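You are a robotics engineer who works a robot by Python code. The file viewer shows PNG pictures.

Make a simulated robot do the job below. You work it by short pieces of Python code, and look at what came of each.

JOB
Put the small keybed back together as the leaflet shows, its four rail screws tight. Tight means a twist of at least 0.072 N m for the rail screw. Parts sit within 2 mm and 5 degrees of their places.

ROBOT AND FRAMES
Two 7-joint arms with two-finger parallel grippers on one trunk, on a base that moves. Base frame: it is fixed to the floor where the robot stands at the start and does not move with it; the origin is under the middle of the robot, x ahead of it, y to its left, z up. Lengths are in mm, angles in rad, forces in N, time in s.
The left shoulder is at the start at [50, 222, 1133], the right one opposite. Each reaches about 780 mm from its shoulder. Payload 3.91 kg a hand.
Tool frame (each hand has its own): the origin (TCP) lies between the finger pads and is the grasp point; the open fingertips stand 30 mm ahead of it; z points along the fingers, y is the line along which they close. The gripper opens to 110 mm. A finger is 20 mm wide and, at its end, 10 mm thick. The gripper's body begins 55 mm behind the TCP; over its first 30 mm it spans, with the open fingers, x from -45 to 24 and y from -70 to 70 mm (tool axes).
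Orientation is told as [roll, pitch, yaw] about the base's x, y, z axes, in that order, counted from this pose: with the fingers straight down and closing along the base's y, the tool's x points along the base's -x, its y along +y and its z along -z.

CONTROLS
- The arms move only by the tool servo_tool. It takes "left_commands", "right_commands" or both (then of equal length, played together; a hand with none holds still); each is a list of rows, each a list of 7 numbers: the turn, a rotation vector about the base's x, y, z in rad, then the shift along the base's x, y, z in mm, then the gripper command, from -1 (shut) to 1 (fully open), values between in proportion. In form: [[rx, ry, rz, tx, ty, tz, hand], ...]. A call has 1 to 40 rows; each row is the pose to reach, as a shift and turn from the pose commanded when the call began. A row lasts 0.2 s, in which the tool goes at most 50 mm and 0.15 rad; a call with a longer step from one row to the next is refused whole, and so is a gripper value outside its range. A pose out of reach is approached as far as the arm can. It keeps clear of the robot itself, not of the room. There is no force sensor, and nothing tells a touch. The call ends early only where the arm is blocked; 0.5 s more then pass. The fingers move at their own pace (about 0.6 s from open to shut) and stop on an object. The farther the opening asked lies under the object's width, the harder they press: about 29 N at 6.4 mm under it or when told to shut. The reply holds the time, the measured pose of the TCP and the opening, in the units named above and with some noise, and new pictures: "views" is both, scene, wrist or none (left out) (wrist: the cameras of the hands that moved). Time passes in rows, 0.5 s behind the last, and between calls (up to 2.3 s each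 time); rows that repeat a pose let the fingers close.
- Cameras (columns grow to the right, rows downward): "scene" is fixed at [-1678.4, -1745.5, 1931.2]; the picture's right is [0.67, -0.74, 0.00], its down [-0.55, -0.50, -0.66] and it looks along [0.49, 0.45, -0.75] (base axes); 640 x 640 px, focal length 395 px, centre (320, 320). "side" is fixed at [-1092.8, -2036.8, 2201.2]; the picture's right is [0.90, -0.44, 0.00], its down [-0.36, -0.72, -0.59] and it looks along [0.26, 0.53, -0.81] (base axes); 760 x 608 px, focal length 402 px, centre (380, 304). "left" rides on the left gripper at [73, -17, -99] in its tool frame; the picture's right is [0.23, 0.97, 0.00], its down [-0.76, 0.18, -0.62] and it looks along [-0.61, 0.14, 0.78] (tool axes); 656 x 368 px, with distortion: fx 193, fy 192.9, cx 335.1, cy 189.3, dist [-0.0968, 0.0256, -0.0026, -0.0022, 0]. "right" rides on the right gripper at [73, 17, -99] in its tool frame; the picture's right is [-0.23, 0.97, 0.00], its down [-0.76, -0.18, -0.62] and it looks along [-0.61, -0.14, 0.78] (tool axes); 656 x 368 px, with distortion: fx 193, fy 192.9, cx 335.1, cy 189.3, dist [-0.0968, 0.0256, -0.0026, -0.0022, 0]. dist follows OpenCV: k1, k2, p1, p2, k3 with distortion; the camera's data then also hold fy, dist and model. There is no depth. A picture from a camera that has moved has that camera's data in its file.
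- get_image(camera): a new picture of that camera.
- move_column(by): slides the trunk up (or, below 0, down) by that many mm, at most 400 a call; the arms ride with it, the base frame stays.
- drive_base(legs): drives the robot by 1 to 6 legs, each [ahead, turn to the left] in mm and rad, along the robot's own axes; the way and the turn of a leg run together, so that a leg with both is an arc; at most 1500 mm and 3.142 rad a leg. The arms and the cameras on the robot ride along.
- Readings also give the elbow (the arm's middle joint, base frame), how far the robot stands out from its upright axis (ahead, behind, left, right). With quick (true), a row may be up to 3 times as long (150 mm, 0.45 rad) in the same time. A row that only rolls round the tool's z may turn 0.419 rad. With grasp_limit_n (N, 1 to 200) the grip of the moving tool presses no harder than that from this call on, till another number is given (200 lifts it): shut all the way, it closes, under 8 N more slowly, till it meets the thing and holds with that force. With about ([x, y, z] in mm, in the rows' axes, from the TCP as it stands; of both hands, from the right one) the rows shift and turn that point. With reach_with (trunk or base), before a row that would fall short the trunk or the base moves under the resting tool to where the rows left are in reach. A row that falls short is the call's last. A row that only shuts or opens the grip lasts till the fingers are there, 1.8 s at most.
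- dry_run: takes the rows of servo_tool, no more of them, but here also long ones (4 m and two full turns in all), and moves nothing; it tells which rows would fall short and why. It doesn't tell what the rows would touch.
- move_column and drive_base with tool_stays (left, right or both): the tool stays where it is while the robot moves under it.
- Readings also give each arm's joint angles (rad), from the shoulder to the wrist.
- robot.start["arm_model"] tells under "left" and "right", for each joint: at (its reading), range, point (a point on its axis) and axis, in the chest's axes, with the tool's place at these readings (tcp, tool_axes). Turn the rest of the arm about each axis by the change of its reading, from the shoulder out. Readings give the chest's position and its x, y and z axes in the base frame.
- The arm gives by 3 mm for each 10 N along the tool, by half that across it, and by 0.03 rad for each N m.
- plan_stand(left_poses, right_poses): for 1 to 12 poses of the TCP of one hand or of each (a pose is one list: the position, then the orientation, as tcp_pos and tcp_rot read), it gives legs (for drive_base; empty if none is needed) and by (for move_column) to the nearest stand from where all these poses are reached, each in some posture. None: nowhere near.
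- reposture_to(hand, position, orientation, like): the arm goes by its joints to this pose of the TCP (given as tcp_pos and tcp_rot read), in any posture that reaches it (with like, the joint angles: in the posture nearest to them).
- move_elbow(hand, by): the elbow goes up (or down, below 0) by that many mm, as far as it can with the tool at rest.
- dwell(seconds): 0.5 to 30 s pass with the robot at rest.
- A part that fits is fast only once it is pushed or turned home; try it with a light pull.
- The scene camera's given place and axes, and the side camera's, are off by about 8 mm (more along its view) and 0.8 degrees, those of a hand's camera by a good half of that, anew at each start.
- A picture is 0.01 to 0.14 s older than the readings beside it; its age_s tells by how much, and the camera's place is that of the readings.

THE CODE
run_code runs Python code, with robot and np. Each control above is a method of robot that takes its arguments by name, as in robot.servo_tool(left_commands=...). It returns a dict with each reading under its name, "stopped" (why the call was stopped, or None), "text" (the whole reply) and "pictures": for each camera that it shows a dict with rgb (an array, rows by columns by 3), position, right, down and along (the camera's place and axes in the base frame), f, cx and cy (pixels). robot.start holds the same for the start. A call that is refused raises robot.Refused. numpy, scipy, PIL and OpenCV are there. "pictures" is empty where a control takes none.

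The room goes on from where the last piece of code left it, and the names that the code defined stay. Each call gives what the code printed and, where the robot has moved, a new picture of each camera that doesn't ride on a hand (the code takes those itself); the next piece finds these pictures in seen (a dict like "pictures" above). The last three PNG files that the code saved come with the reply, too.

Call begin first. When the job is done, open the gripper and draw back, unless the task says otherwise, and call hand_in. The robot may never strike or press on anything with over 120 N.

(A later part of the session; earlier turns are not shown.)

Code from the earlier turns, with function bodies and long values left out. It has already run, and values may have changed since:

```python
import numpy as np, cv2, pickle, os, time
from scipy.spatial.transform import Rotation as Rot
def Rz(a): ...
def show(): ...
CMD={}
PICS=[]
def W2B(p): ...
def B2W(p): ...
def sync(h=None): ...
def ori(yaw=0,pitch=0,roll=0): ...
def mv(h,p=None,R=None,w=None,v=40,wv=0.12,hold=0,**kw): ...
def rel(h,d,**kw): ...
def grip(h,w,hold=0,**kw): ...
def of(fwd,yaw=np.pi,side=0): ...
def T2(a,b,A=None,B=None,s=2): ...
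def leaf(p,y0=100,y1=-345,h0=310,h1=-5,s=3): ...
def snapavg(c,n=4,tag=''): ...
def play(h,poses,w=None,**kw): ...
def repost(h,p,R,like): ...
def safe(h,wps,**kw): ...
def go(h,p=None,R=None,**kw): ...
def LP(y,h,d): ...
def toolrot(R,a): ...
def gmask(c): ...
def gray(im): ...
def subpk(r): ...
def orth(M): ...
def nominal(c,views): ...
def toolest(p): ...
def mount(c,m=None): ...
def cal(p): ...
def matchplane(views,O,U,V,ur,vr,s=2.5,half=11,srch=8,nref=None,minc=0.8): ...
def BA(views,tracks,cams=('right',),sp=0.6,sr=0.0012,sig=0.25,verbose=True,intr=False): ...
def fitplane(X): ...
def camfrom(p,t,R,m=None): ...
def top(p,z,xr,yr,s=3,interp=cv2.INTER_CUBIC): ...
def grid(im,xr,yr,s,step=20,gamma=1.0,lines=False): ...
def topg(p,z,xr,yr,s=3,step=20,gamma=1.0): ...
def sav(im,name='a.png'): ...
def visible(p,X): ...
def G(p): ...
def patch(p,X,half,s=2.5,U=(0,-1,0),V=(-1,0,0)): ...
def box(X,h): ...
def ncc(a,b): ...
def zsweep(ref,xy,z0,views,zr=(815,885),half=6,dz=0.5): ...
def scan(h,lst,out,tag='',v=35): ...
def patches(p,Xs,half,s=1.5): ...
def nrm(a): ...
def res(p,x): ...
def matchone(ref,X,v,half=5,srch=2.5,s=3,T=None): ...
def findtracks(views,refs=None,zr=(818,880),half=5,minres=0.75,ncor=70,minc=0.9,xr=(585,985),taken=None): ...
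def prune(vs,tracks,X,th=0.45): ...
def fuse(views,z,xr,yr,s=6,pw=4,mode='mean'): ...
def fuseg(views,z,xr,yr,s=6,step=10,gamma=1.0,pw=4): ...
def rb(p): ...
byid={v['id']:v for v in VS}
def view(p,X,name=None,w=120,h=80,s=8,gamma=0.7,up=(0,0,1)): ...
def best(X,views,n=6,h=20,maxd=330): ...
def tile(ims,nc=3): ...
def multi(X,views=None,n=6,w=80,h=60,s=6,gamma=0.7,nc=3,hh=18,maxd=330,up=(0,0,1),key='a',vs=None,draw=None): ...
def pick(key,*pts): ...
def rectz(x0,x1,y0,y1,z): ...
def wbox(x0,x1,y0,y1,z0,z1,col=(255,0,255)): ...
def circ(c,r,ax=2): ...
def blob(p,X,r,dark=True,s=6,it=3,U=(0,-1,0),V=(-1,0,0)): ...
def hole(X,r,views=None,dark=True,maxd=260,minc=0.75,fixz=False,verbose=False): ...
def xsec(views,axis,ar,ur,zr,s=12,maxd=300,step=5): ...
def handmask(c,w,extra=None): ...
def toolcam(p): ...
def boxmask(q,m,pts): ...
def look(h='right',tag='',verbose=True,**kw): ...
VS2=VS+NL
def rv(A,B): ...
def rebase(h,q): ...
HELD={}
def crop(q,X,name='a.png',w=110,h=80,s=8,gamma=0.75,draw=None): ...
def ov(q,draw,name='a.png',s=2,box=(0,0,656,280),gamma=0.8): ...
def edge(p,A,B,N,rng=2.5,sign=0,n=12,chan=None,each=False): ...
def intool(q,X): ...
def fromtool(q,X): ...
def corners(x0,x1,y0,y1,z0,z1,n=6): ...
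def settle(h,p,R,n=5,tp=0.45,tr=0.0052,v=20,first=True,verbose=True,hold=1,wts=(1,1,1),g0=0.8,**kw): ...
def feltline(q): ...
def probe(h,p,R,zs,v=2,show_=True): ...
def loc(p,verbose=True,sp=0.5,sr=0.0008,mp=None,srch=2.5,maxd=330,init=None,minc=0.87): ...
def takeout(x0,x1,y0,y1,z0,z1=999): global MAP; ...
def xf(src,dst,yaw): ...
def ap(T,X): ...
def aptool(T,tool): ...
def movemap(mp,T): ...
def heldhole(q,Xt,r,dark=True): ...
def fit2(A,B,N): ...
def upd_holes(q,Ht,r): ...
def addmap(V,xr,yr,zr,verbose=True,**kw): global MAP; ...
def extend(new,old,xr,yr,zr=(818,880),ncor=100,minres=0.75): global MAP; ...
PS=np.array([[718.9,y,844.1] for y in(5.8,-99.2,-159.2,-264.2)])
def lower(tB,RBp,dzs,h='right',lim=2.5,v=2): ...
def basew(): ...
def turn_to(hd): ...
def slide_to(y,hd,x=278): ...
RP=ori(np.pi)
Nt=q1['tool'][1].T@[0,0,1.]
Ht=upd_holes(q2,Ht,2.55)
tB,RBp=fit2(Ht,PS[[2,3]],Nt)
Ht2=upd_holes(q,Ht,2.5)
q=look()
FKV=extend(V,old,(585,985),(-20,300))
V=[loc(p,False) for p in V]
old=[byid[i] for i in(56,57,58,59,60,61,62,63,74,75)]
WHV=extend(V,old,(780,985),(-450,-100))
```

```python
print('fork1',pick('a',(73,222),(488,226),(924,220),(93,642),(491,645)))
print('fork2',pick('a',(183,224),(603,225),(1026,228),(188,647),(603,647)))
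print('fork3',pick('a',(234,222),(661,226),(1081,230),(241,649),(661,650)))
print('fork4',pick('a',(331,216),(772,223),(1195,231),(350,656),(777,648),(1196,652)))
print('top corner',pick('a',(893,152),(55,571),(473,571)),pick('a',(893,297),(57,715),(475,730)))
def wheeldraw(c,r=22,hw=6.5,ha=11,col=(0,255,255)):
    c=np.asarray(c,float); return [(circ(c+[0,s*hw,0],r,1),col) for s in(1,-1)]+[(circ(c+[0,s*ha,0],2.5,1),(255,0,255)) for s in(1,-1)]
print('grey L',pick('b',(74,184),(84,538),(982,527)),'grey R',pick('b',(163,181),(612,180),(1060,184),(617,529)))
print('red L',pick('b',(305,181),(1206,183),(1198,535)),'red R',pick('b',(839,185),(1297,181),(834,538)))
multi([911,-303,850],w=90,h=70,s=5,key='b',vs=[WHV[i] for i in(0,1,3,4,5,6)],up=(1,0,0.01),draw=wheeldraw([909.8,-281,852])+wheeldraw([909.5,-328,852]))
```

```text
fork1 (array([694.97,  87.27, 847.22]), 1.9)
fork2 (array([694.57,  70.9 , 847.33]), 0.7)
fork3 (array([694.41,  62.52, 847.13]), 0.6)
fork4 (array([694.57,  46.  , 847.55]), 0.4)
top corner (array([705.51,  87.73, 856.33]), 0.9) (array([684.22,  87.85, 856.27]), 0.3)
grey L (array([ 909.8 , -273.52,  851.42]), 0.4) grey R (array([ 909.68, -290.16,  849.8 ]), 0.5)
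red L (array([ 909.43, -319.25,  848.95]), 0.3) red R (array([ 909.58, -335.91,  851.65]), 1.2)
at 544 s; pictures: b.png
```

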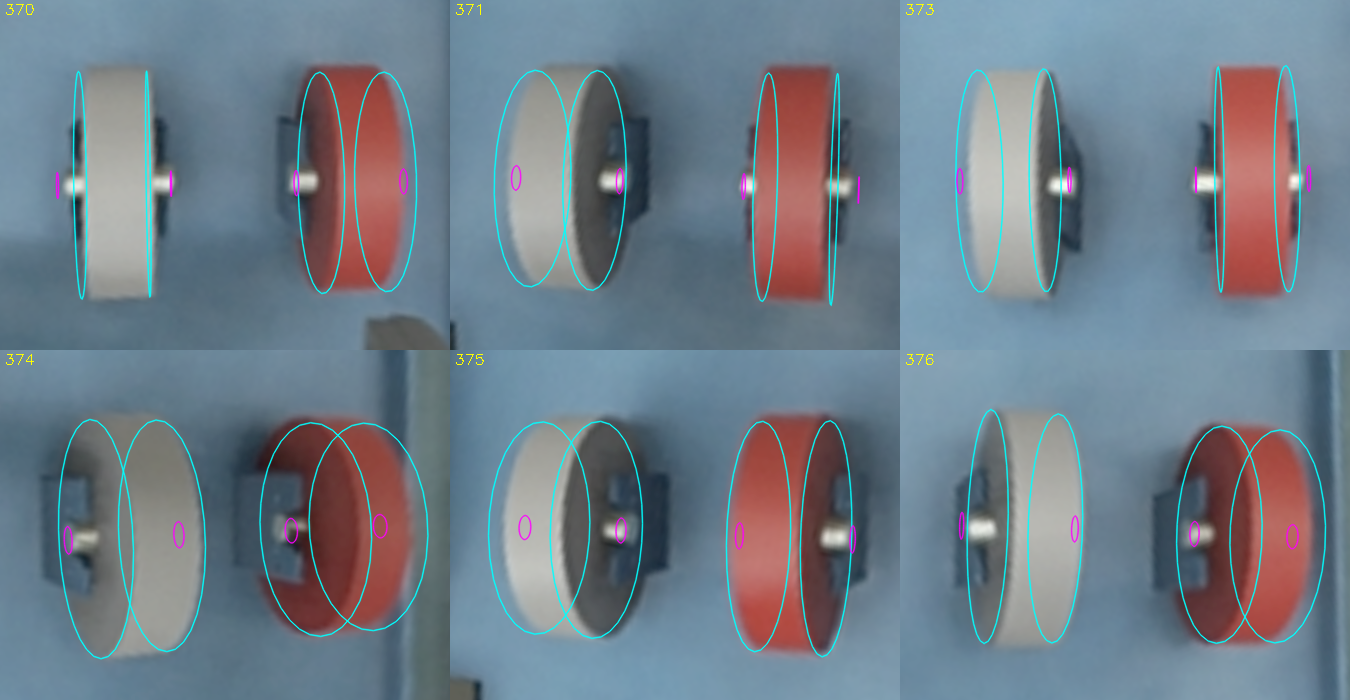

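```python
def fitwheel(c,views,r=22.5,hw=6.0):
    x=np.r_[c,r,hw]; 
    for it in range(4):
        A=[];b=[]
        for v in views:
            if not visible(v,box(x[:3],26)): continue
            for s in(1,-1):
                for t in np.linspace(0,np.pi,15)[1:-1]:
                    f=lambda x,t=t: x[:3]+[x[3]*np.cos(t),s*x[4],x[3]*np.sin(t)]
                    P=f(x); dv=v['position']-P
                    if dv@[np.cos(t),0,np.sin(t)]<0.25*np.linalg.norm(dv): continue
                    T=f(x,t+0.01)-P; T/=np.linalg.norm(T); N=np.cross(T,dv); N/=np.linalg.norm(N)
                    o=edge(v,P-T,P+T,N,rng=2.0 if it<2 else 1.2,n=3,chan=(1,0,0))
                    A.append([(f(x+e)-P)@N for e in np.eye(5)]); b.append(o)
        A=np.array(A);b=np.array(b);w=np.ones(len(b))
        for k in range(5): d=np.linalg.lstsq(A*w[:,None],b*w,rcond=None)[0]; w=1/np.sqrt(1+((A@d-b)/0.25)**2)
        x=x+d
    return x.round(2),len(b),np.median(np.abs(A@d-b)).round(2)
WG=fitwheel([909.7,-281.9,850],WHV); WR=fitwheel([909.5,-327.5,850],WHV); print(WG,WR)
def pickwheel(c):
    t=np.array([c[0],c[1]-0.4,888.5])
    go('right',t+[0,0,45],RP,w=22,v=25)
    settle('right',t+[0,0,22],RP,v=10,n=3)
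    q0=settle('right',t,RP,v=6,g0=0.6,n=3,tp=0.5)
    takeout(c[0]-26,c[0]+26,c[1]-13,c[1]+13,826)
    print(grip('right',0,hold=2,grasp_limit_n=15)); q1=look()
    HELD['right']=[corners(-24,24,-12,12,15,62)]
    rel('right',[0,0,18],v=3,hold=1); q2=look()
    return q0,q1,q2
q0,q1,q2=pickwheel(WR[0]); ct=intool(q0,WR[0][:3]); print(ct)
tq=toolcam(q2); ov(tq,wheeldraw([ct[0],-0.4,ct[2]],WR[0][3],WR[0][4]),s=8,box=(280,90,400,200));
```

```text
(array([ 910.02, -282.14,  848.28,   22.56,    6.09]), 142, np.float64(0.07)) (array([ 909.93, -327.18,  847.32,   23.63,    6.29]), 142, np.float64(0.19))
 settle 377 n 9 err [ 1.12 -0.18 -0.97] [-3.2  0.4  3.9]
 settle 378 n 12 err [ 0.02  0.34 -0.08] [-4.2  0.5  3.9]
 settle 379 n 9 err [-0.5   0.24 -0.02] [-4.5  0.   3.8]
 settle 380 n 9 err [-0.33  0.16 -0.2 ] [-4.3  0.1  3.9]
11.2
loc 381 n 8 / 15 d [-0.08 -0.15  0.5 ] sd [0.08 0.11 0.12] tool [ 909.51 -327.58  888.58] -cmd [-0.42 -0.    0.08] [ 2.3 -0.8  4.7]
loc 382 n 10 / 17 d [ 0.15 -0.08 -0.67] sd [0.09 0.12 0.13] tool [ 910.14 -327.72  906.59] -cmd [ 0.21 -0.14  0.09] [ 1.8 -2.5  4.5]
[ 0.336 -0.411 40.977]
at 553 s; pictures: scene, side, a.png
```

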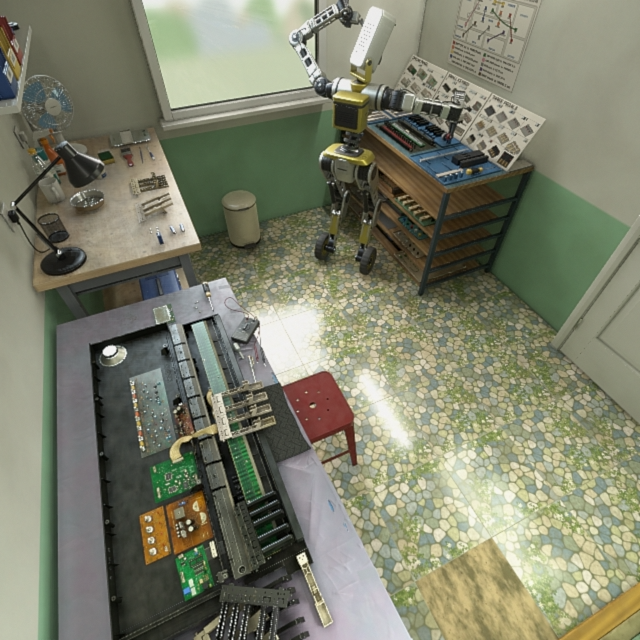

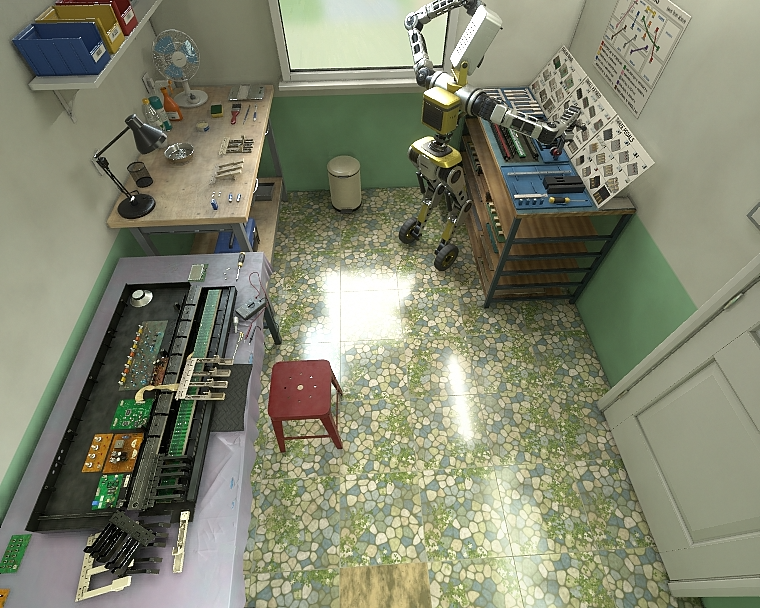

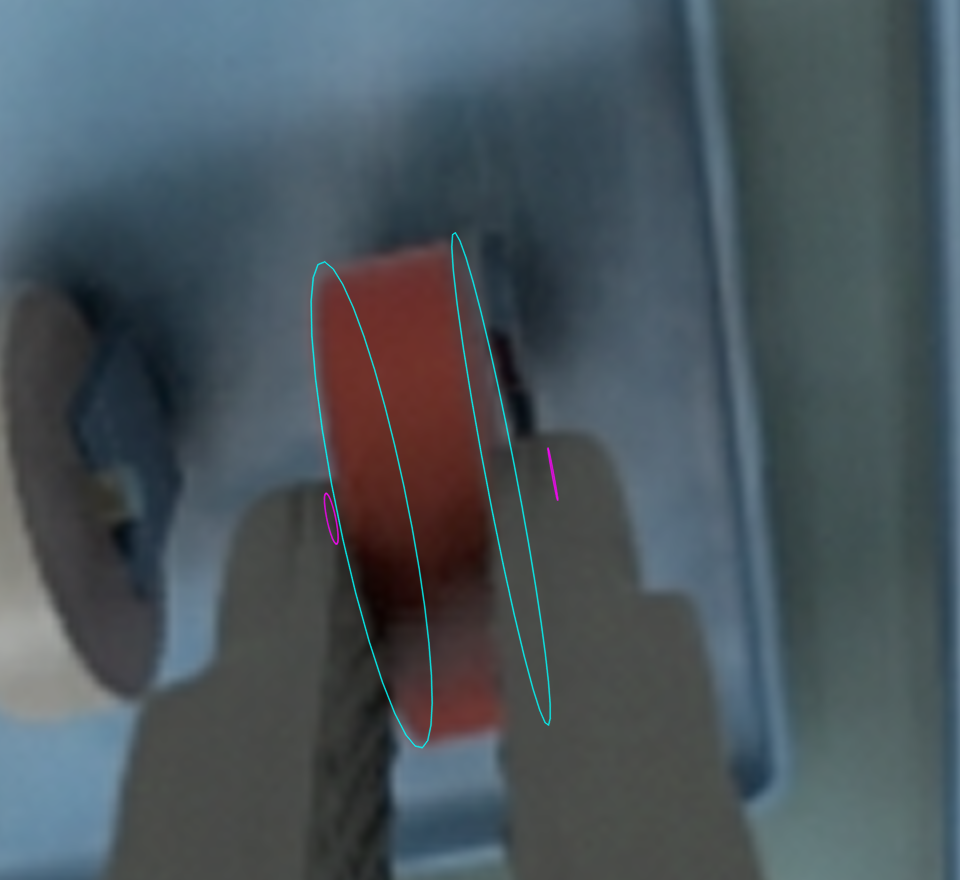

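```python
def placewheel(y,ct):
    t=np.array([694.6-ct[0],y-0.4,890.0])
    safe('right',[(CMD['right'][0]*[1,1,0]+[0,0,960],None),([t[0],t[1],960],RP)],v=30)
    settle('right',t+[0,0,36],RP,v=10,n=4)
    settle('right',t+[0,0,28],RP,v=4,n=3,g0=0.5)
    q=lower(t,RP,(24,20,15,10,6,3,1,-1,-2.5),v=2.5,lim=2.0)
    return t,q
t,q=placewheel(79.1,ct)
ov(q,[],s=6,box=(250,60,430,220));
```

```text
settle 383 n 56 err [ 0.29  0.11 -0.37] [ 0.4 -2.6  5.5]
 settle 384 n 55 err [0.48 0.03 0.51] [ 0.9 -0.7 -3.1]
 settle 385 n 60 err [0.48 0.07 0.34] [ 0.9 -0.7 -3.1]
 settle 386 n 56 err [-1.06 -0.37  0.23] [ 0.9 -2.1 -3. ]
 settle 387 n 53 err [-0.04 -0.75 -0.08] [ 0.6 -1.5 -3.4]
 settle 388 n 52 err [-0.96 -0.25 -0.17] [ 0.6 -1.1 -3.2]
 settle 389 n 52 err [ 0.02  0.34 -0.46] [-0.  -1.4 -2.9]
24 [ 0.46  0.16 23.08] 52 [ 0.7 -1.4 -3.2] 11.2
20 [ 0.41  0.24 19.01] 49 [ 0.4 -1.6 -4. ] 11.2
15 [ 0.16  0.23 14.37] 47 [ 0.1 -1.9 -3.2] 11.2
10 [0.41 0.03 9.26] 49 [-0.1 -0.9 -3.5] 11.2
6 [-0.36  0.36  5.47] 49 [ 0.3 -2.  -3.5] 11.2
3 [-0.34  0.42  2.32] 46 [ 1.1 -1.2 -3.1] 11.2
1 [-0.59  0.72  0.2 ] 45 [ 0.8 -3.5 -3.7] 11.2
-1 [-0.58  0.62 -0.01] 43 [ 1.3 -3.7 -2.6] 11.2
-2.5 [-0.58  0.72 -0.08] 45 [ 1.1 -3.6 -2.3] 11.2
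at 568 s; pictures: scene, side, a.png
```

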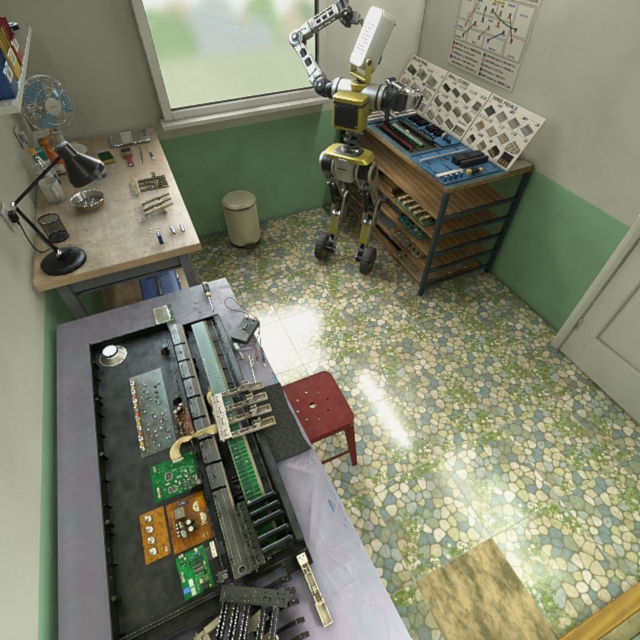

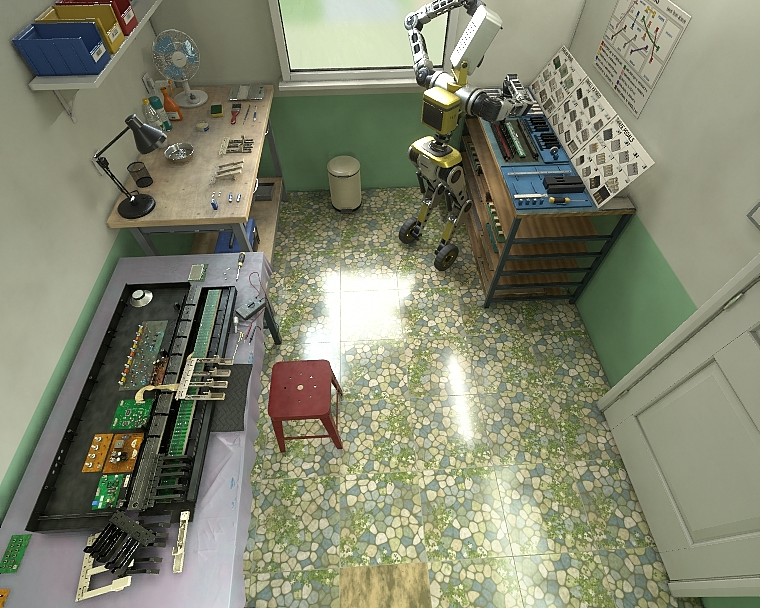

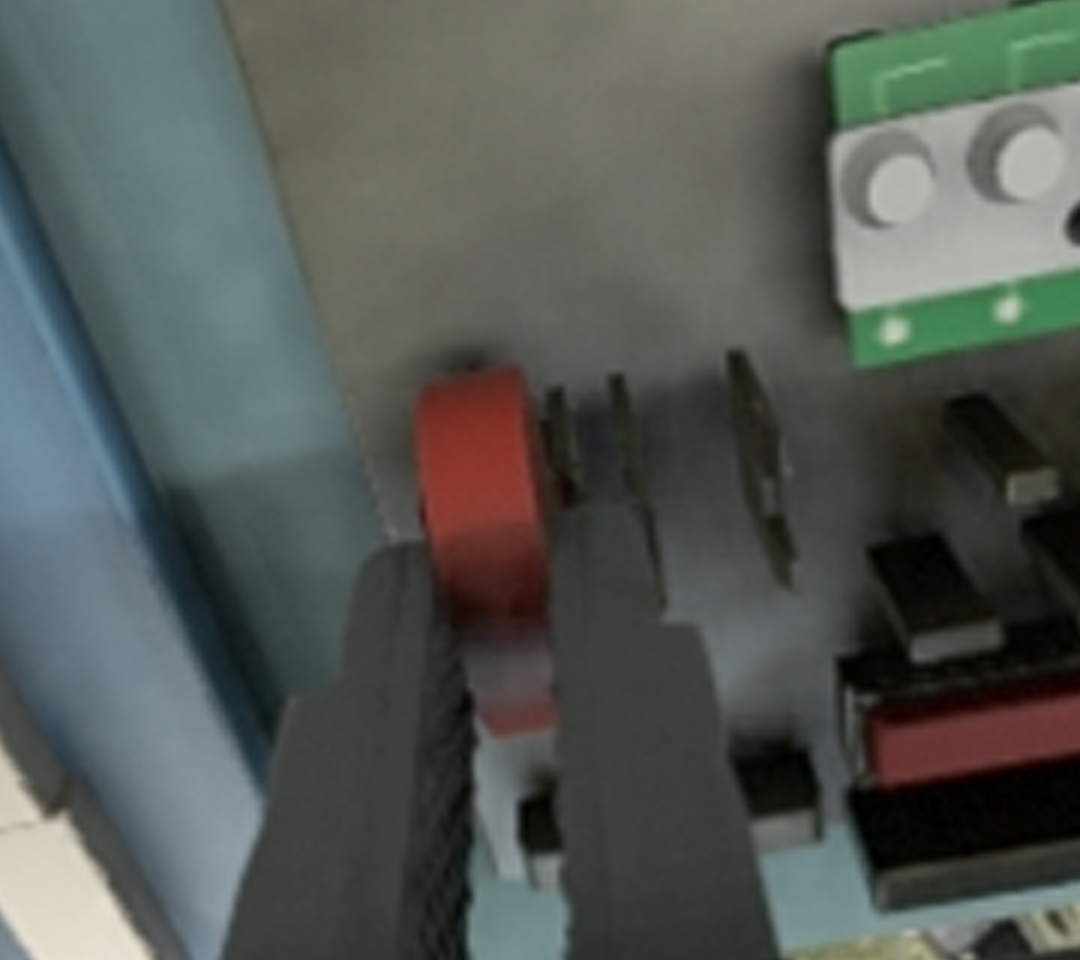

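```python
mv('right',t+[0,0,0.5],RP,v=2); print(grip('right',17,hold=2)); HELD['right']=None
rel('right',[0,0,30],v=6); takeout(670,720,40,92,826,880)
safe('right',[(CMD['right'][0]*[1,1,0]+[0,0,950],None),([900,-282,950],RP)],v=35)
q0,q1,q2=pickwheel(WG[0]); ct=intool(q0,WG[0][:3]); print(ct)
t,q=placewheel(54.2,ct)
ov(q,[],s=6,box=(250,60,430,220));
```

```text
17.2
 settle 399 n 11 err [ 0.72  1.36 -0.57] [ 1.8 -1.3 -2.5]
 settle 400 n 11 err [-0.12 -0.66 -0.44] [ 1.9 -2.  -3.4]
 settle 401 n 12 err [-1.06 -0.16  0.39] [ 1.8 -0.8 -2.7]
 settle 402 n 9 err [-0.55 -0.17  0.47] [ 1.  -3.  -2.5]
 settle 403 n 10 err [-0.67 -0.22  0.65] [ 1.2 -3.1 -2.5]
 settle 404 n 11 err [ 1.1  -0.06 -0.31] [ 1.8 -1.3 -3.9]
11.3
loc 405 n 11 / 18 d [ 0.16  0.29 -0.29] sd [0.09 0.12 0.13] tool [ 911.05 -282.55  888.09] -cmd [ 1.03 -0.01 -0.41] [ 1.7 -1.4 -3.6]
loc 406 n 11 / 20 d [ 0.11 -0.16  0.11] sd [0.13 0.2  0.18] tool [ 909.56 -282.76  907.8 ] -cmd [-0.46 -0.22  1.3 ] [ 1.8 -2.8 -4.3]
[-1.156 -0.379 39.912]
 settle 407 n 47 err [-0.05 -1.24 -1.44] [ 0.8 -1.7 -2.3]
 settle 408 n 51 err [-0.56  0.01  0.72] [ 1.  -1.5 -2.4]
 settle 409 n 53 err [-0.54  0.03 -0.21] [ 1.4 -1.1 -2.1]
 settle 410 n 54 err [ 1.02  0.41 -0.66] [ 0.5 -1.4 -2.6]
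 settle 411 n 50 err [ 0.41  0.54 -0.32] [ 1.  -1.7 -1.7]
 settle 412 n 52 err [ 0.44  0.31 -0.21] [ 0.9 -1.7 -2.1]
24 [ 0.68  0.22 24.17] 50 [-0.1 -1.5 -2.4] 11.3
20 [ 0.57  0.19 20.71] 48 [ 0.1 -2.1 -2.3] 11.3
15 [ 0.62  0.17 15.76] 45 [ 1.1 -2.  -2. ] 11.3
10 [ 0.37  1.01 11.05] 42 [-0.9 -1.3 -1.8] 11.3
6 [0.1  0.91 7.35] 39 [ 0.8 -1.8 -2.1] 11.3
3 [0.11 0.72 3.66] 37 [ 0.5 -1.3 -2. ] 11.3
1 [0.58 0.56 2.17] 39 [ 0.9 -1.4 -1.8] 11.3
-1 [ 0.61  0.35 -0.16] 39 [ 0.6 -1.9 -2.5] 11.3
-2.5 [ 0.6   0.39 -0.31] 36 [ 1.3 -2.5 -2.3] 11.3
at 595 s; pictures: scene, side, a.png
```

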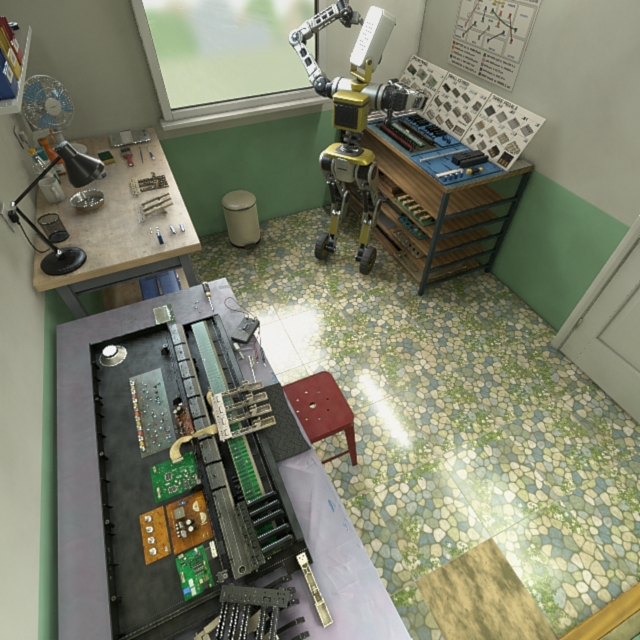

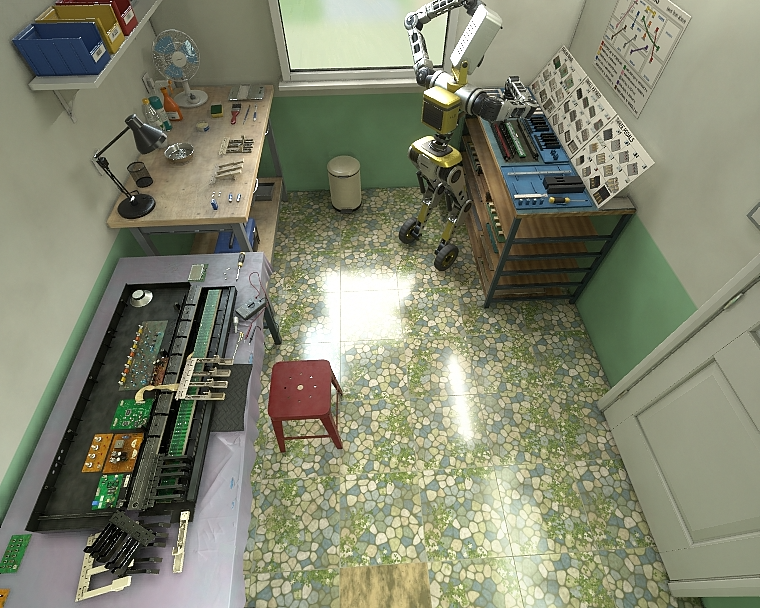

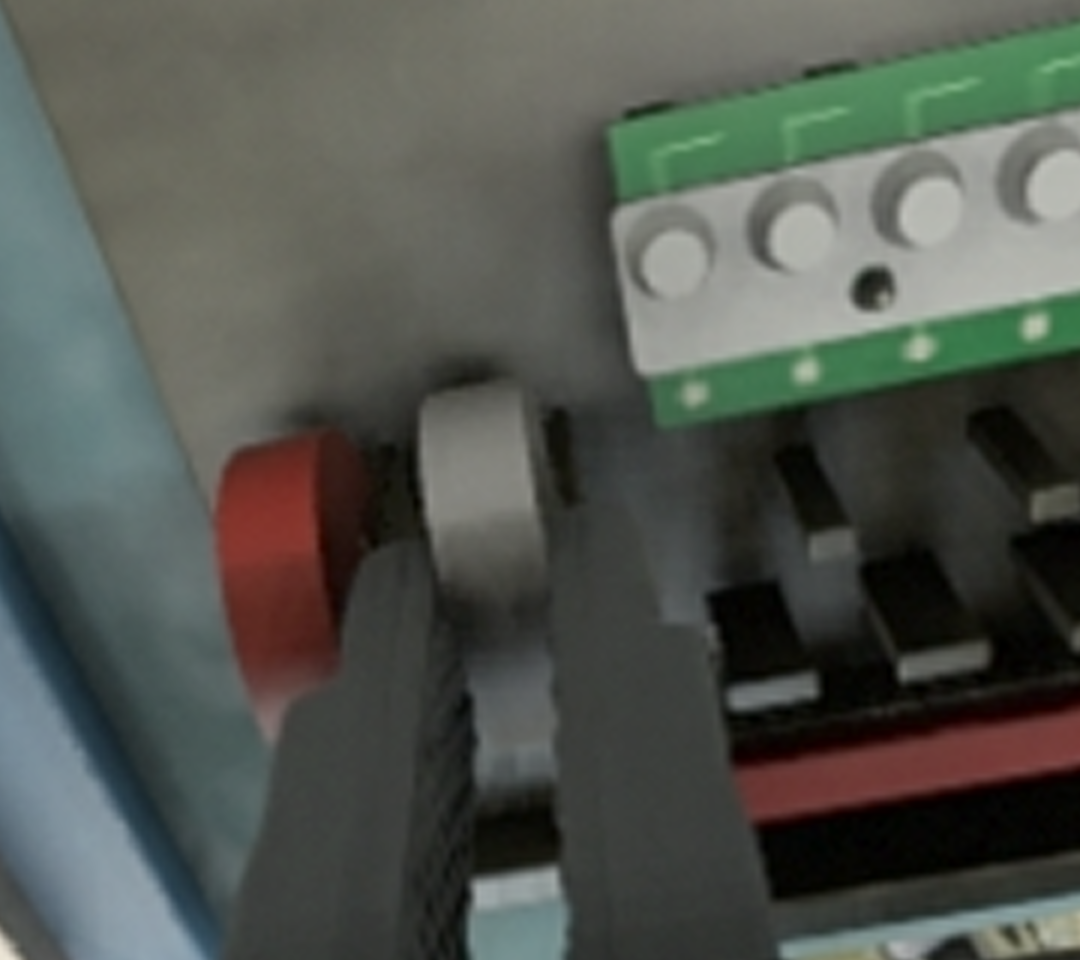

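```python
mv('right',t+[0,0,0],RP,v=2); print(grip('right',15,hold=2)); HELD['right']=None
rel('right',[0,0,35],v=5); grip('right',100)
V=[]
scan('right',[([690,70,925],of(0.1)),([640,60,925],of(0.3)),([697,-10,915],Rz(1.57)@of(0.5)),([700,70,925],ori(1.5*np.pi)),([780,80,915],of(0.2))],V,'check')
V=[loc(p,False) for p in V]
print(fitwheel([694.6,79.1,849.9],V),fitwheel([694.6,54.2,849.9],V))
allv=VS2+FKV
a=fuseg(allv,837.3,(620,650),(30,100),10,5,0.7,pw=8); b=fuseg(allv,837.3,(790,820),(30,100),10,5,0.7,pw=8)
c=fuseg(allv,837.3,(620,650),(-345,-310),10,5,0.7,pw=8); d=fuseg(allv,837.3,(790,820),(-345,-310),10,5,0.7,pw=8)
sav(np.vstack([np.hstack([b,d]),np.hstack([a,c])]),'a.png')
multi([695,67,855],w=70,h=70,s=6,key='b',vs=V[1:4],up=(1,0,0.01))
```

```text
15.4
(array([694.03,  80.08, 849.18,  23.72,   6.29]), 80, np.float64(0.15)) (array([695.01,  54.61, 850.11,  22.78,   6.13]), 82, np.float64(0.07))
at 608 s; pictures: scene, side, a.png, b.png
```

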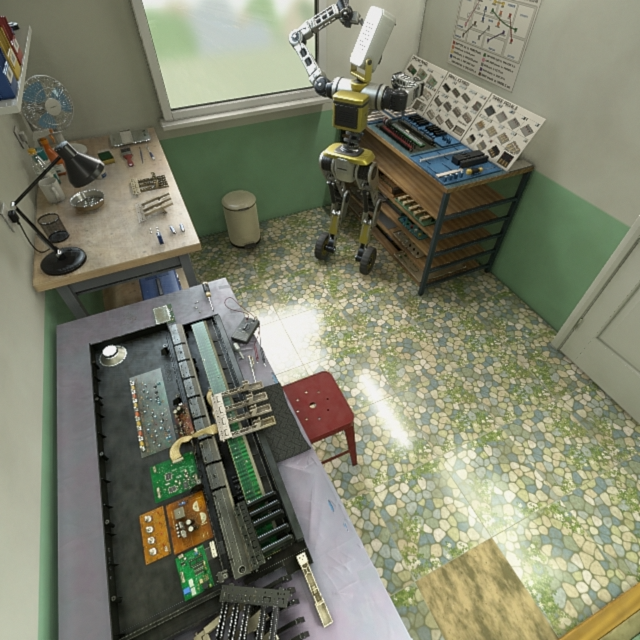

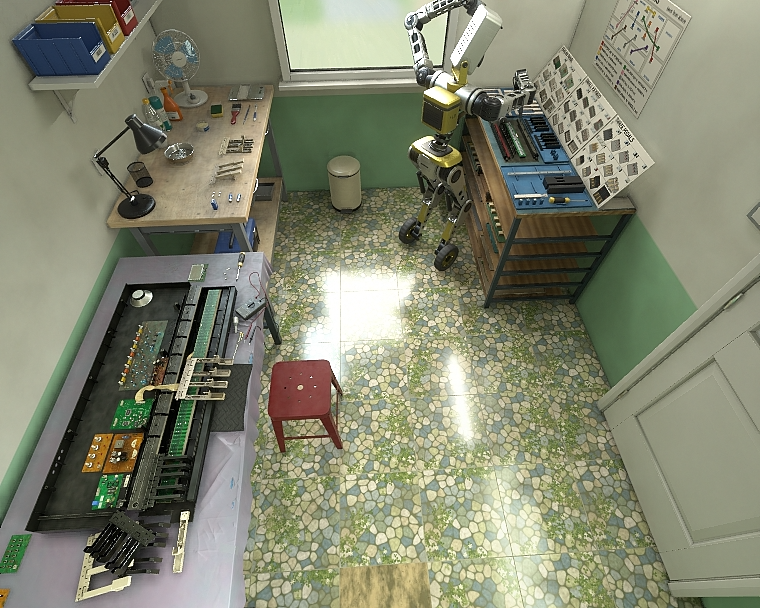

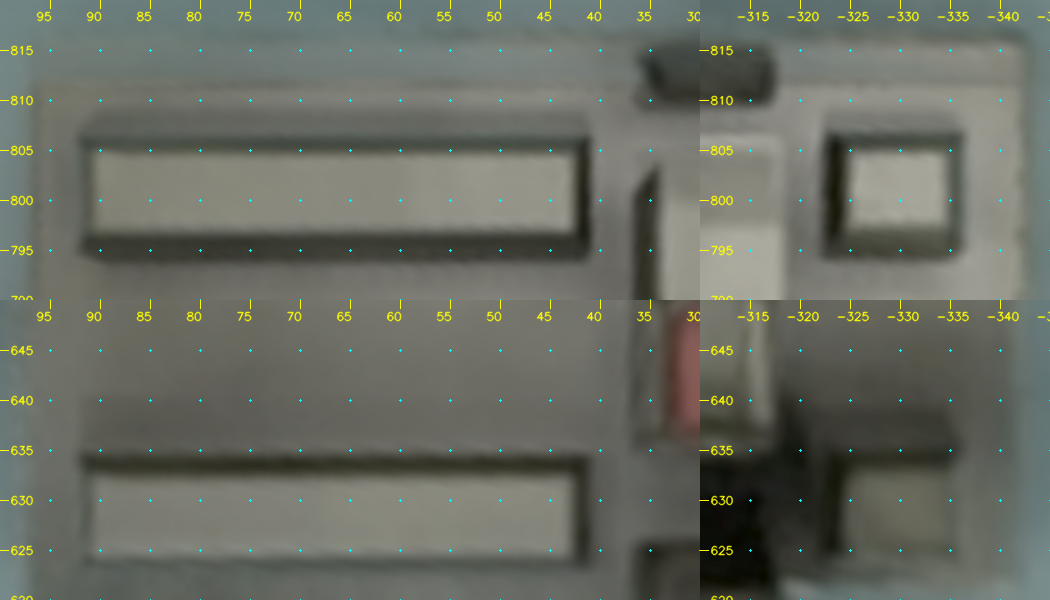

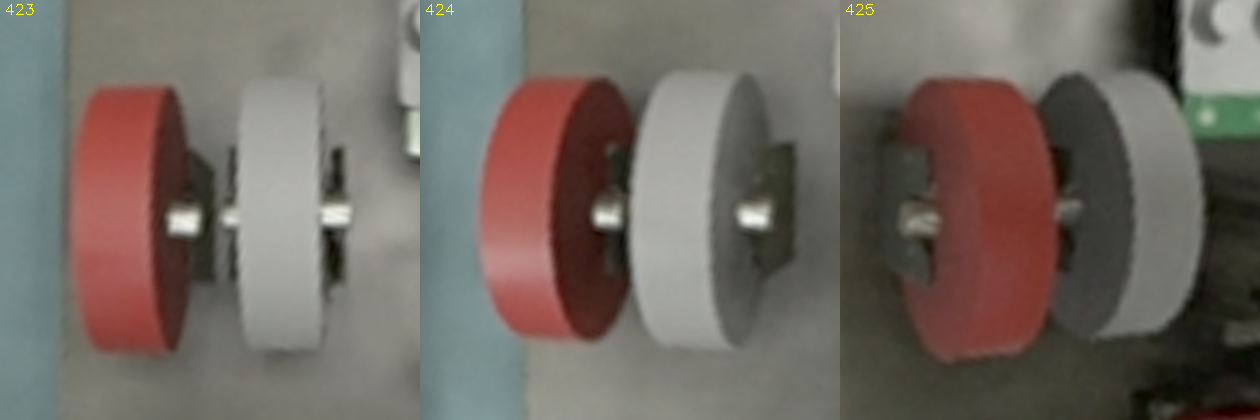

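```python
safe('right',[([760,-100,960],RP),([860,-560,960],RP)],v=40)
V=[]
scan('right',[([920,-610,920],of(0.15)),([790,-615,920],of(0.1))],V,'check'); V=[loc(p) for p in V]
def rectfit(views,x0,x1,y0,y1,z,xs=None):
    out={}
    for nm,x in(('x0',x0),('x1',x1)):
        out[nm]=[round(x+edge(v,(x,y0+3,z),(x,y1-3,z),(1,0,0),rng=1.8),2) for v in views if visible(v,box([x,(y0+y1)/2,z],6))]
    for nm,y in(('y0',y0),('y1',y1)):
        out[nm]=[(round(x),round(y+edge(v,(x-8,y,z),(x+8,y,z),(0,1,0),rng=1.8),2)) for x in(x0+15,x1-15) for v in views if visible(v,box([x,y,z],9))]
    return out
print(rectfit(V,772.8,962.5,-632.6,-613.4,862.7)); print(rectfit(V,773.2,963,-597.5,-540,862.7))
tN=np.array([867.6,-623.0-0.4,883.0])
go('right',tN+[0,0,30],RP,w=25,v=25)
settle('right',tN+[0,0,20],RP,v=10,n=3)
q0=settle('right',tN,RP,v=6,g0=0.6,n=3,tp=0.5)
print(grip('right',0,hold=2,grasp_limit_n=25)); q1=look()
HELD['right']=[corners(-70,95,-11,11,19,60)]
rel('right',[0,0,8],v=3,hold=1); q2=look()
tq=toolcam(q2); zt=q1['tool'][0][2]-862.7
for x in(15,40,62): print(x,round(-9.9+edge(tq,(x,-9.9,zt),(x+10,-9.9,zt),(0,1,0),rng=1.5),2),round(9.2+edge(tq,(x,9.2,zt),(x+10,9.2,zt),(0,1,0),rng=1.5),2))
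ov(tq,[(rectz(-94.8,94.8,-10,9.2,zt),(0,255,255))],s=4,box=(220,0,440,250),gamma=0.6);
```

```text
loc 427 n 4 / 5 d [-0.15 -1.07  0.58] sd [0.15 0.19 0.24] tool [ 919.36 -609.69  922.72] -cmd [-0.64  0.31  2.72] [ 0.5  2.3 -1.7]
loc 428 n 16 / 18 d [ 0.14 -0.1  -0.07] sd [0.12 0.12 0.15] tool [ 789.94 -614.73  919.8 ] -cmd [-0.06  0.27 -0.2 ] [ 2.   0.8 -4.1]
{'x0': [772.23], 'x1': [962.08], 'y0': [(788, -632.8), (948, -632.5)], 'y1': [(788, -612.55), (948, -613.41)]}
{'x0': [772.78], 'x1': [962.55], 'y0': [(788, -598.85), (948, -596.22)], 'y1': [(948, -538.35)]}
 settle 429 n 1 err [0.19 0.07 0.47] [-0.5  5.4 -3.9]
 settle 430 n 0 err [-0.82  0.36 -0.32] [ 0.1  5.6 -4. ]
 settle 431 n 2 err [0.96 0.22 0.69] [ 1.2  5.  -3.8]
 settle 432 n 1 err [0.88 2.05 9.02] [11.6 -3.5 -3.9]
 settle 433 n 0 err [1.1 1.  9.4] [ 7.9 -4.  -4.5]
 settle 434 n 2 err [1.12 2.94 9.  ] [ 11.4 -10.4  -3.6]
0.1
loc 435 n 2 / 4 d [-0.27  0.29  0.41] sd [0.24 0.36 0.35] tool [ 868.98 -619.32  892.07] -cmd [1.38 4.08 9.07] [ 2.4 -6.3 -7.7]
loc 436 n 1 / 3 d [ 0.65 -0.06 -0.26] sd [0.19 0.34 0.39] tool [ 868.92 -620.2   893.17] -cmd [1.32 3.2  2.17] [ 0.4 -4.1 -7.2]
15 -10.31 9.61
40 -10.16 8.85
62 -10.23 8.68
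at 623 s; pictures: scene, side, a.png
```

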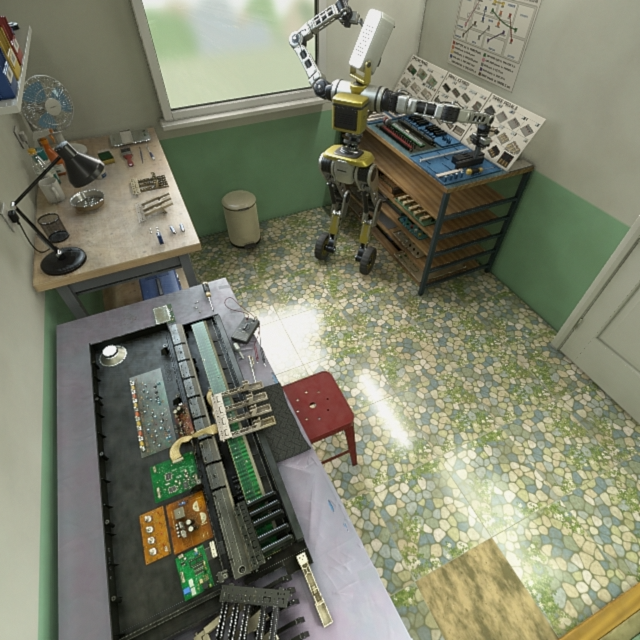

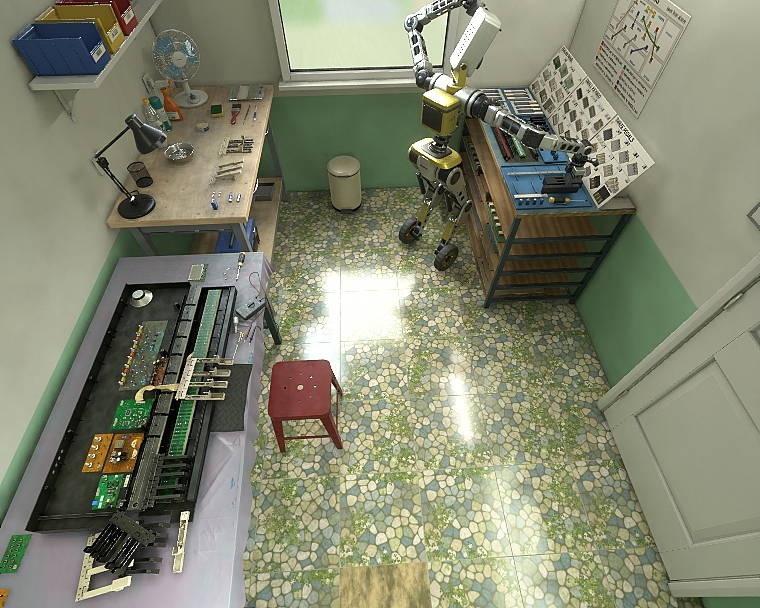

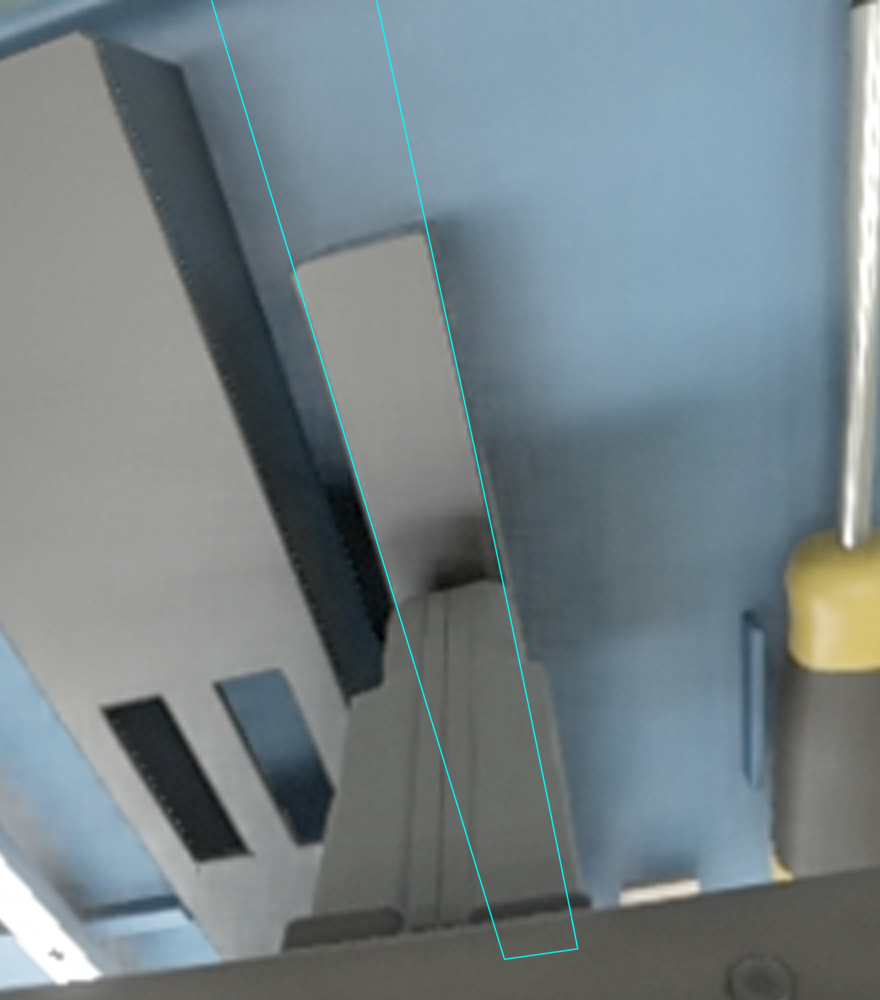

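```python
sync('right'); HELD['right']=None
rel('right',[0,0,35],v=8,hold=1); grip('right',100); q=look()
print([(i,PICS[i]['w'],PICS[i]['tcp'][0].round(1).tolist()) for i in range(427,437)])
sav(tile([cv2.resize(PICS[i]['rgb'][0:250,200:460],None,fx=1.8,fy=1.8,interpolation=cv2.INTER_CUBIC) for i in(427,431,432,433,434,q['id'])],3),'a.png')
```

```text
loc 437 n 6 / 8 d [ 0.37 -0.03  0.11] sd [0.24 0.2  0.25] tool [ 866.57 -625.72  915.22] -cmd [ -1.73  -6.51 -12.78] [-14.2  15.7   0.2]
[(427, 100.1, [919.7, -609.5, 922.1]), (428, 100.1, [790.3, -615.2, 919.7]), (429, 40.0, [868.6, -624.0, 903.3]), (430, 25.1, [867.1, -622.9, 901.8]), (431, 25.1, [867.8, -623.4, 903.6]), (432, 25.5, [868.6, -621.4, 892.8]), (433, 25.6, [868.6, -621.9, 892.7]), (434, 25.8, [869.0, -620.9, 892.4]), (435, 0.1, [869.1, -618.9, 892.5]), (436, 0.1, [868.3, -619.2, 893.0])]
at 626 s; pictures: scene, side, a.png
```

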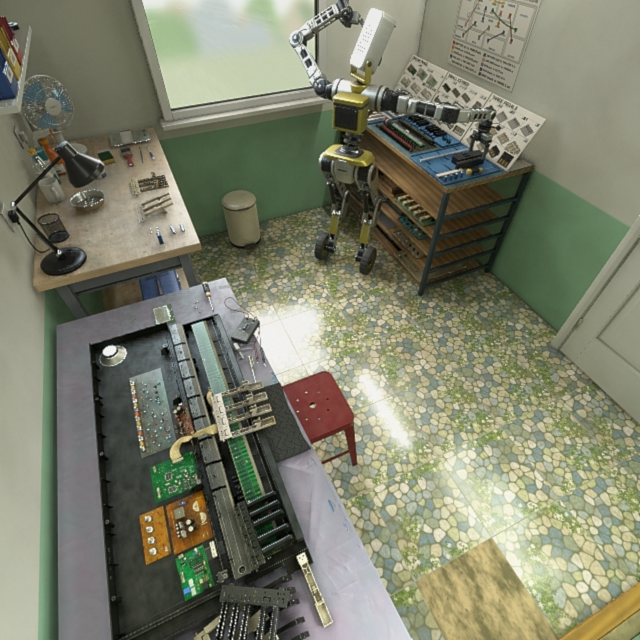

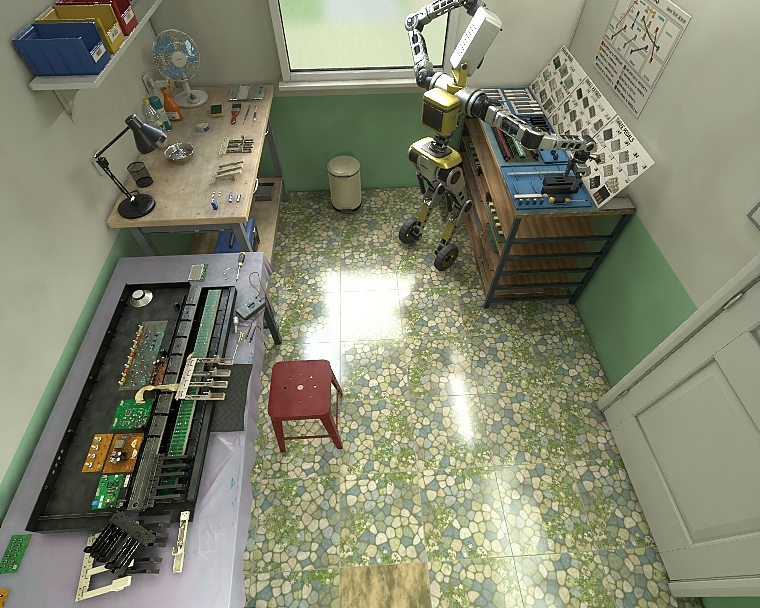

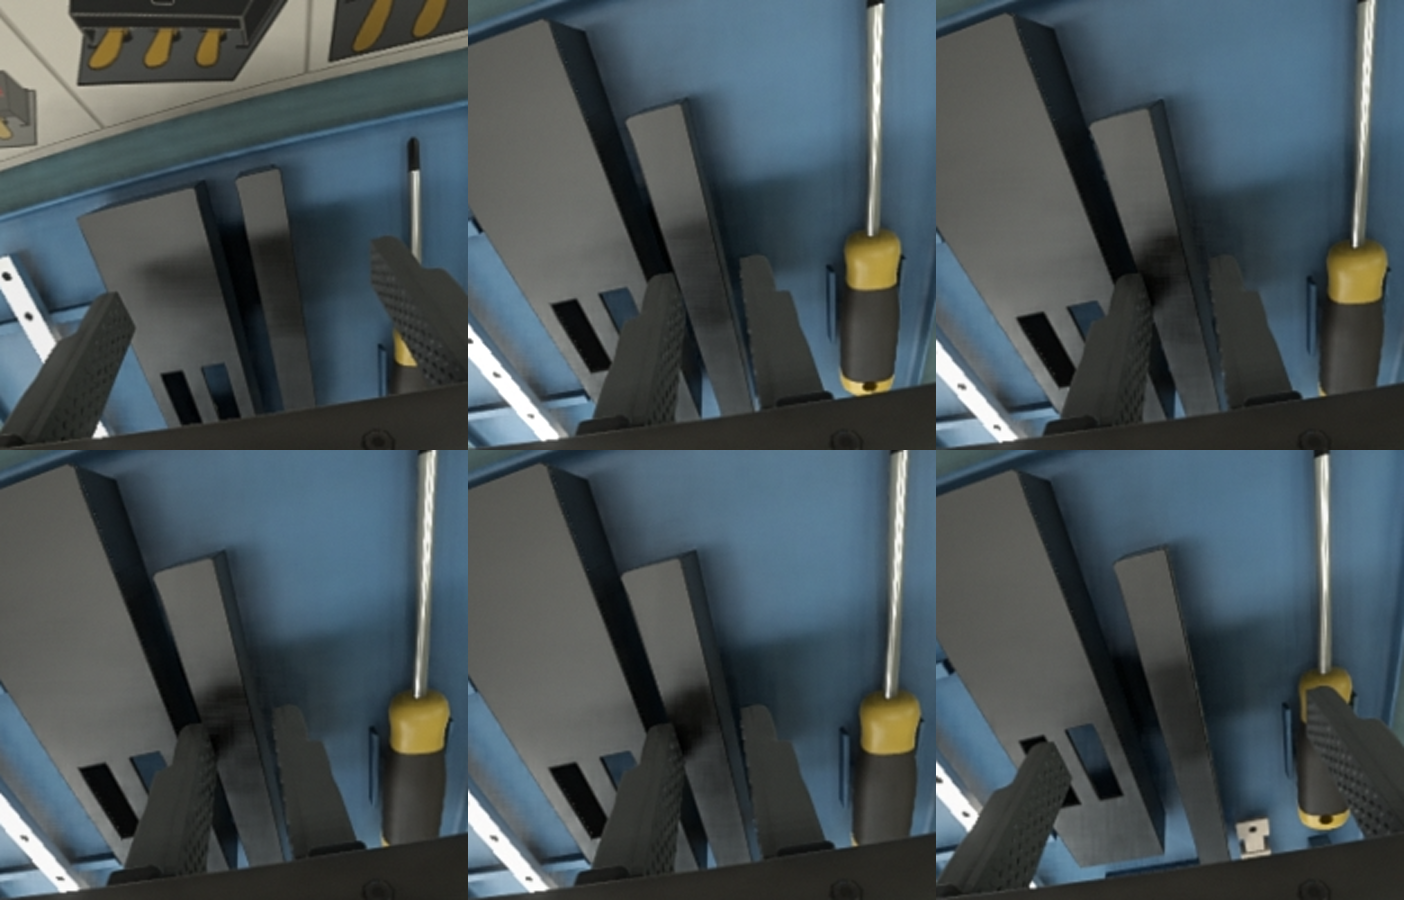

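```python
ims=[topg(byid.get(i) or loc(PICS[i],False),862.7,(720,980),(-700,-530),2.4,20,0.7) for i in(428,429,437)]
sav(np.hstack(ims),'a.png')
for i in range(426,432): print(i,PICS[i]['cmd'][0].round(1),PICS[i]['tcp'][0].round(1),PICS[i]['q'])
```

```text
426 [780.  80. 915.] [780.5  81.9 915.1] [1.487, 0.079, -1.623, 0.857, -1.791, 1.452, 1.477]
427 [ 920. -610.  920.] [ 919.7 -609.5  922.1] [1.431, 1.754, -1.607, 1.257, -1.517, 1.267, 0.168]
428 [ 790. -615.  920.] [ 790.3 -615.2  919.7] [1.405, 2.161, -1.632, 1.789, -1.55, 1.26, 0.297]
429 [ 867.6 -623.4  903. ] [ 868.6 -624.   903.3] [1.365, 1.831, -1.623, 1.332, -1.456, 1.344, 0.154]
430 [ 867.6 -623.4  903. ] [ 867.1 -622.9  901.8] [1.363, 1.833, -1.623, 1.333, -1.456, 1.344, 0.154]
431 [ 867.6 -623.4  903. ] [ 867.8 -623.4  903.6] [1.363, 1.829, -1.62, 1.328, -1.456, 1.347, 0.152]
at 626 s; pictures: a.png
```

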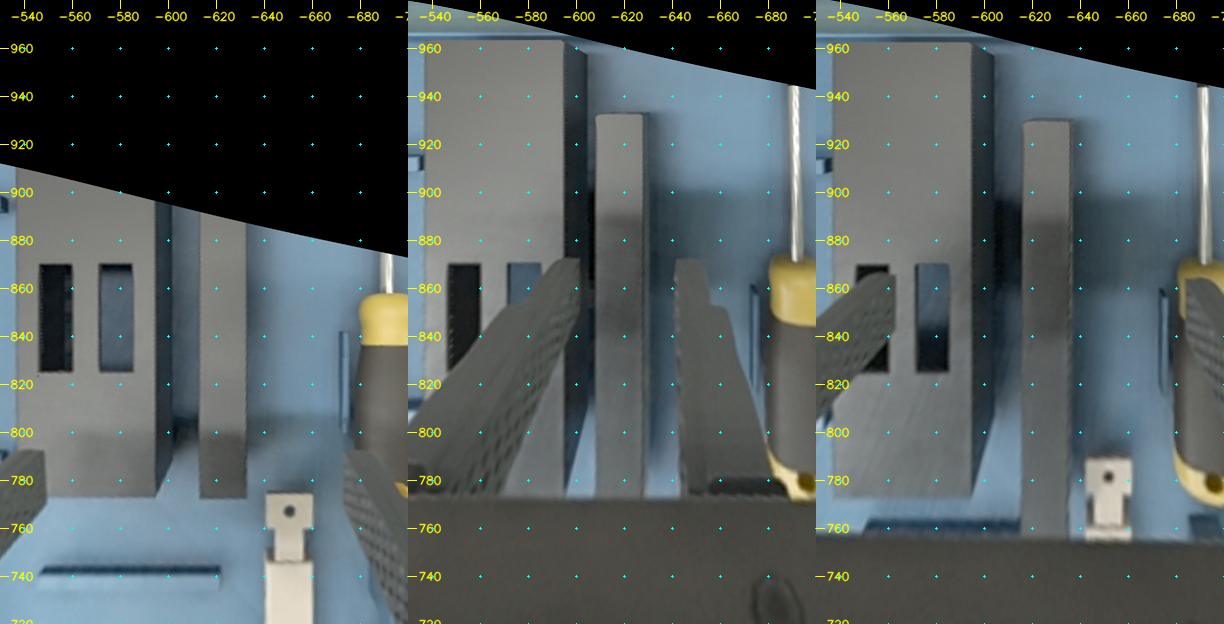

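```python
lib=r'''
def settle(h,p,R,n=5,tp=0.45,tr=0.0052,v=20,first=True,verbose=True,hold=1,wts=(1,1,1),g0=0.8,lim=3.5,**kw):
    p=np.asarray(p,float)
    if first: mv(h,p,R,v=v,hold=hold,**kw)
    for i in range(n):
        q=look(h,verbose=False); e=q['tool'][0]-p; er=W2B(rv(q['tool'][1],R))
        big=np.abs(e).max()>lim or (i>0 and e[2]>1.8)
        if (np.abs(e*wts).max()<tp and np.abs(er).max()<tr) or i==n-1 or big:
            if verbose or big: print(' settle',q['id'],'it',i,'n',q['nloc'],'err',e.round(2),(B2W(er)*1000).round(1))
            if big: raise RuntimeError('settle: far off, contact?')
            break
        g=g0 if i==0 else 0.6
        c=np.where(np.abs(er)>tr,er*0.9,0)
        CMD[h]=(CMD[h][0]+g*e*(np.asarray(wts)>0),Rot.from_rotvec(B2W(c)).as_matrix()@CMD[h][1])
        mv(h,p,R,v=v,hold=hold)
    return q
'''
open('lib26.py','w').write(lib); exec(lib)
rebase('right',q); takeout(735,968,-640,-530,835)
V=[]
scan('right',[([890,-600,920],of(0.15)),([830,-590,920],of(0.05)),([760,-600,920],of(0.1))],V,'check'); V=[loc(p) for p in V]
sav(fuseg(V,862.7,(725,975),(-670,-520),4.5,10,0.6,pw=6),'a.png')
```

```text
loc 438 n 5 / 9 d [ 0.76 -0.31  0.26] sd [0.14 0.19 0.22] tool [ 891.17 -600.73  921.3 ] -cmd [ 1.17 -0.73  1.3 ] [-7.1 -4.1  0.1]
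loc 439 n 12 / 15 d [-0.39  0.63 -0.07] sd [0.13 0.16 0.15] tool [ 831.75 -589.08  921.17] -cmd [1.75 0.92 1.17] [-1.7 -3.8  1.5]
loc 440 n 10 / 15 d [-0.32  0.45 -0.02] sd [0.1  0.13 0.14] tool [ 761.07 -598.94  919.53] -cmd [ 1.07  1.06 -0.47] [-4.4 -4.6  1.5]
at 629 s; pictures: scene, side, a.png
```

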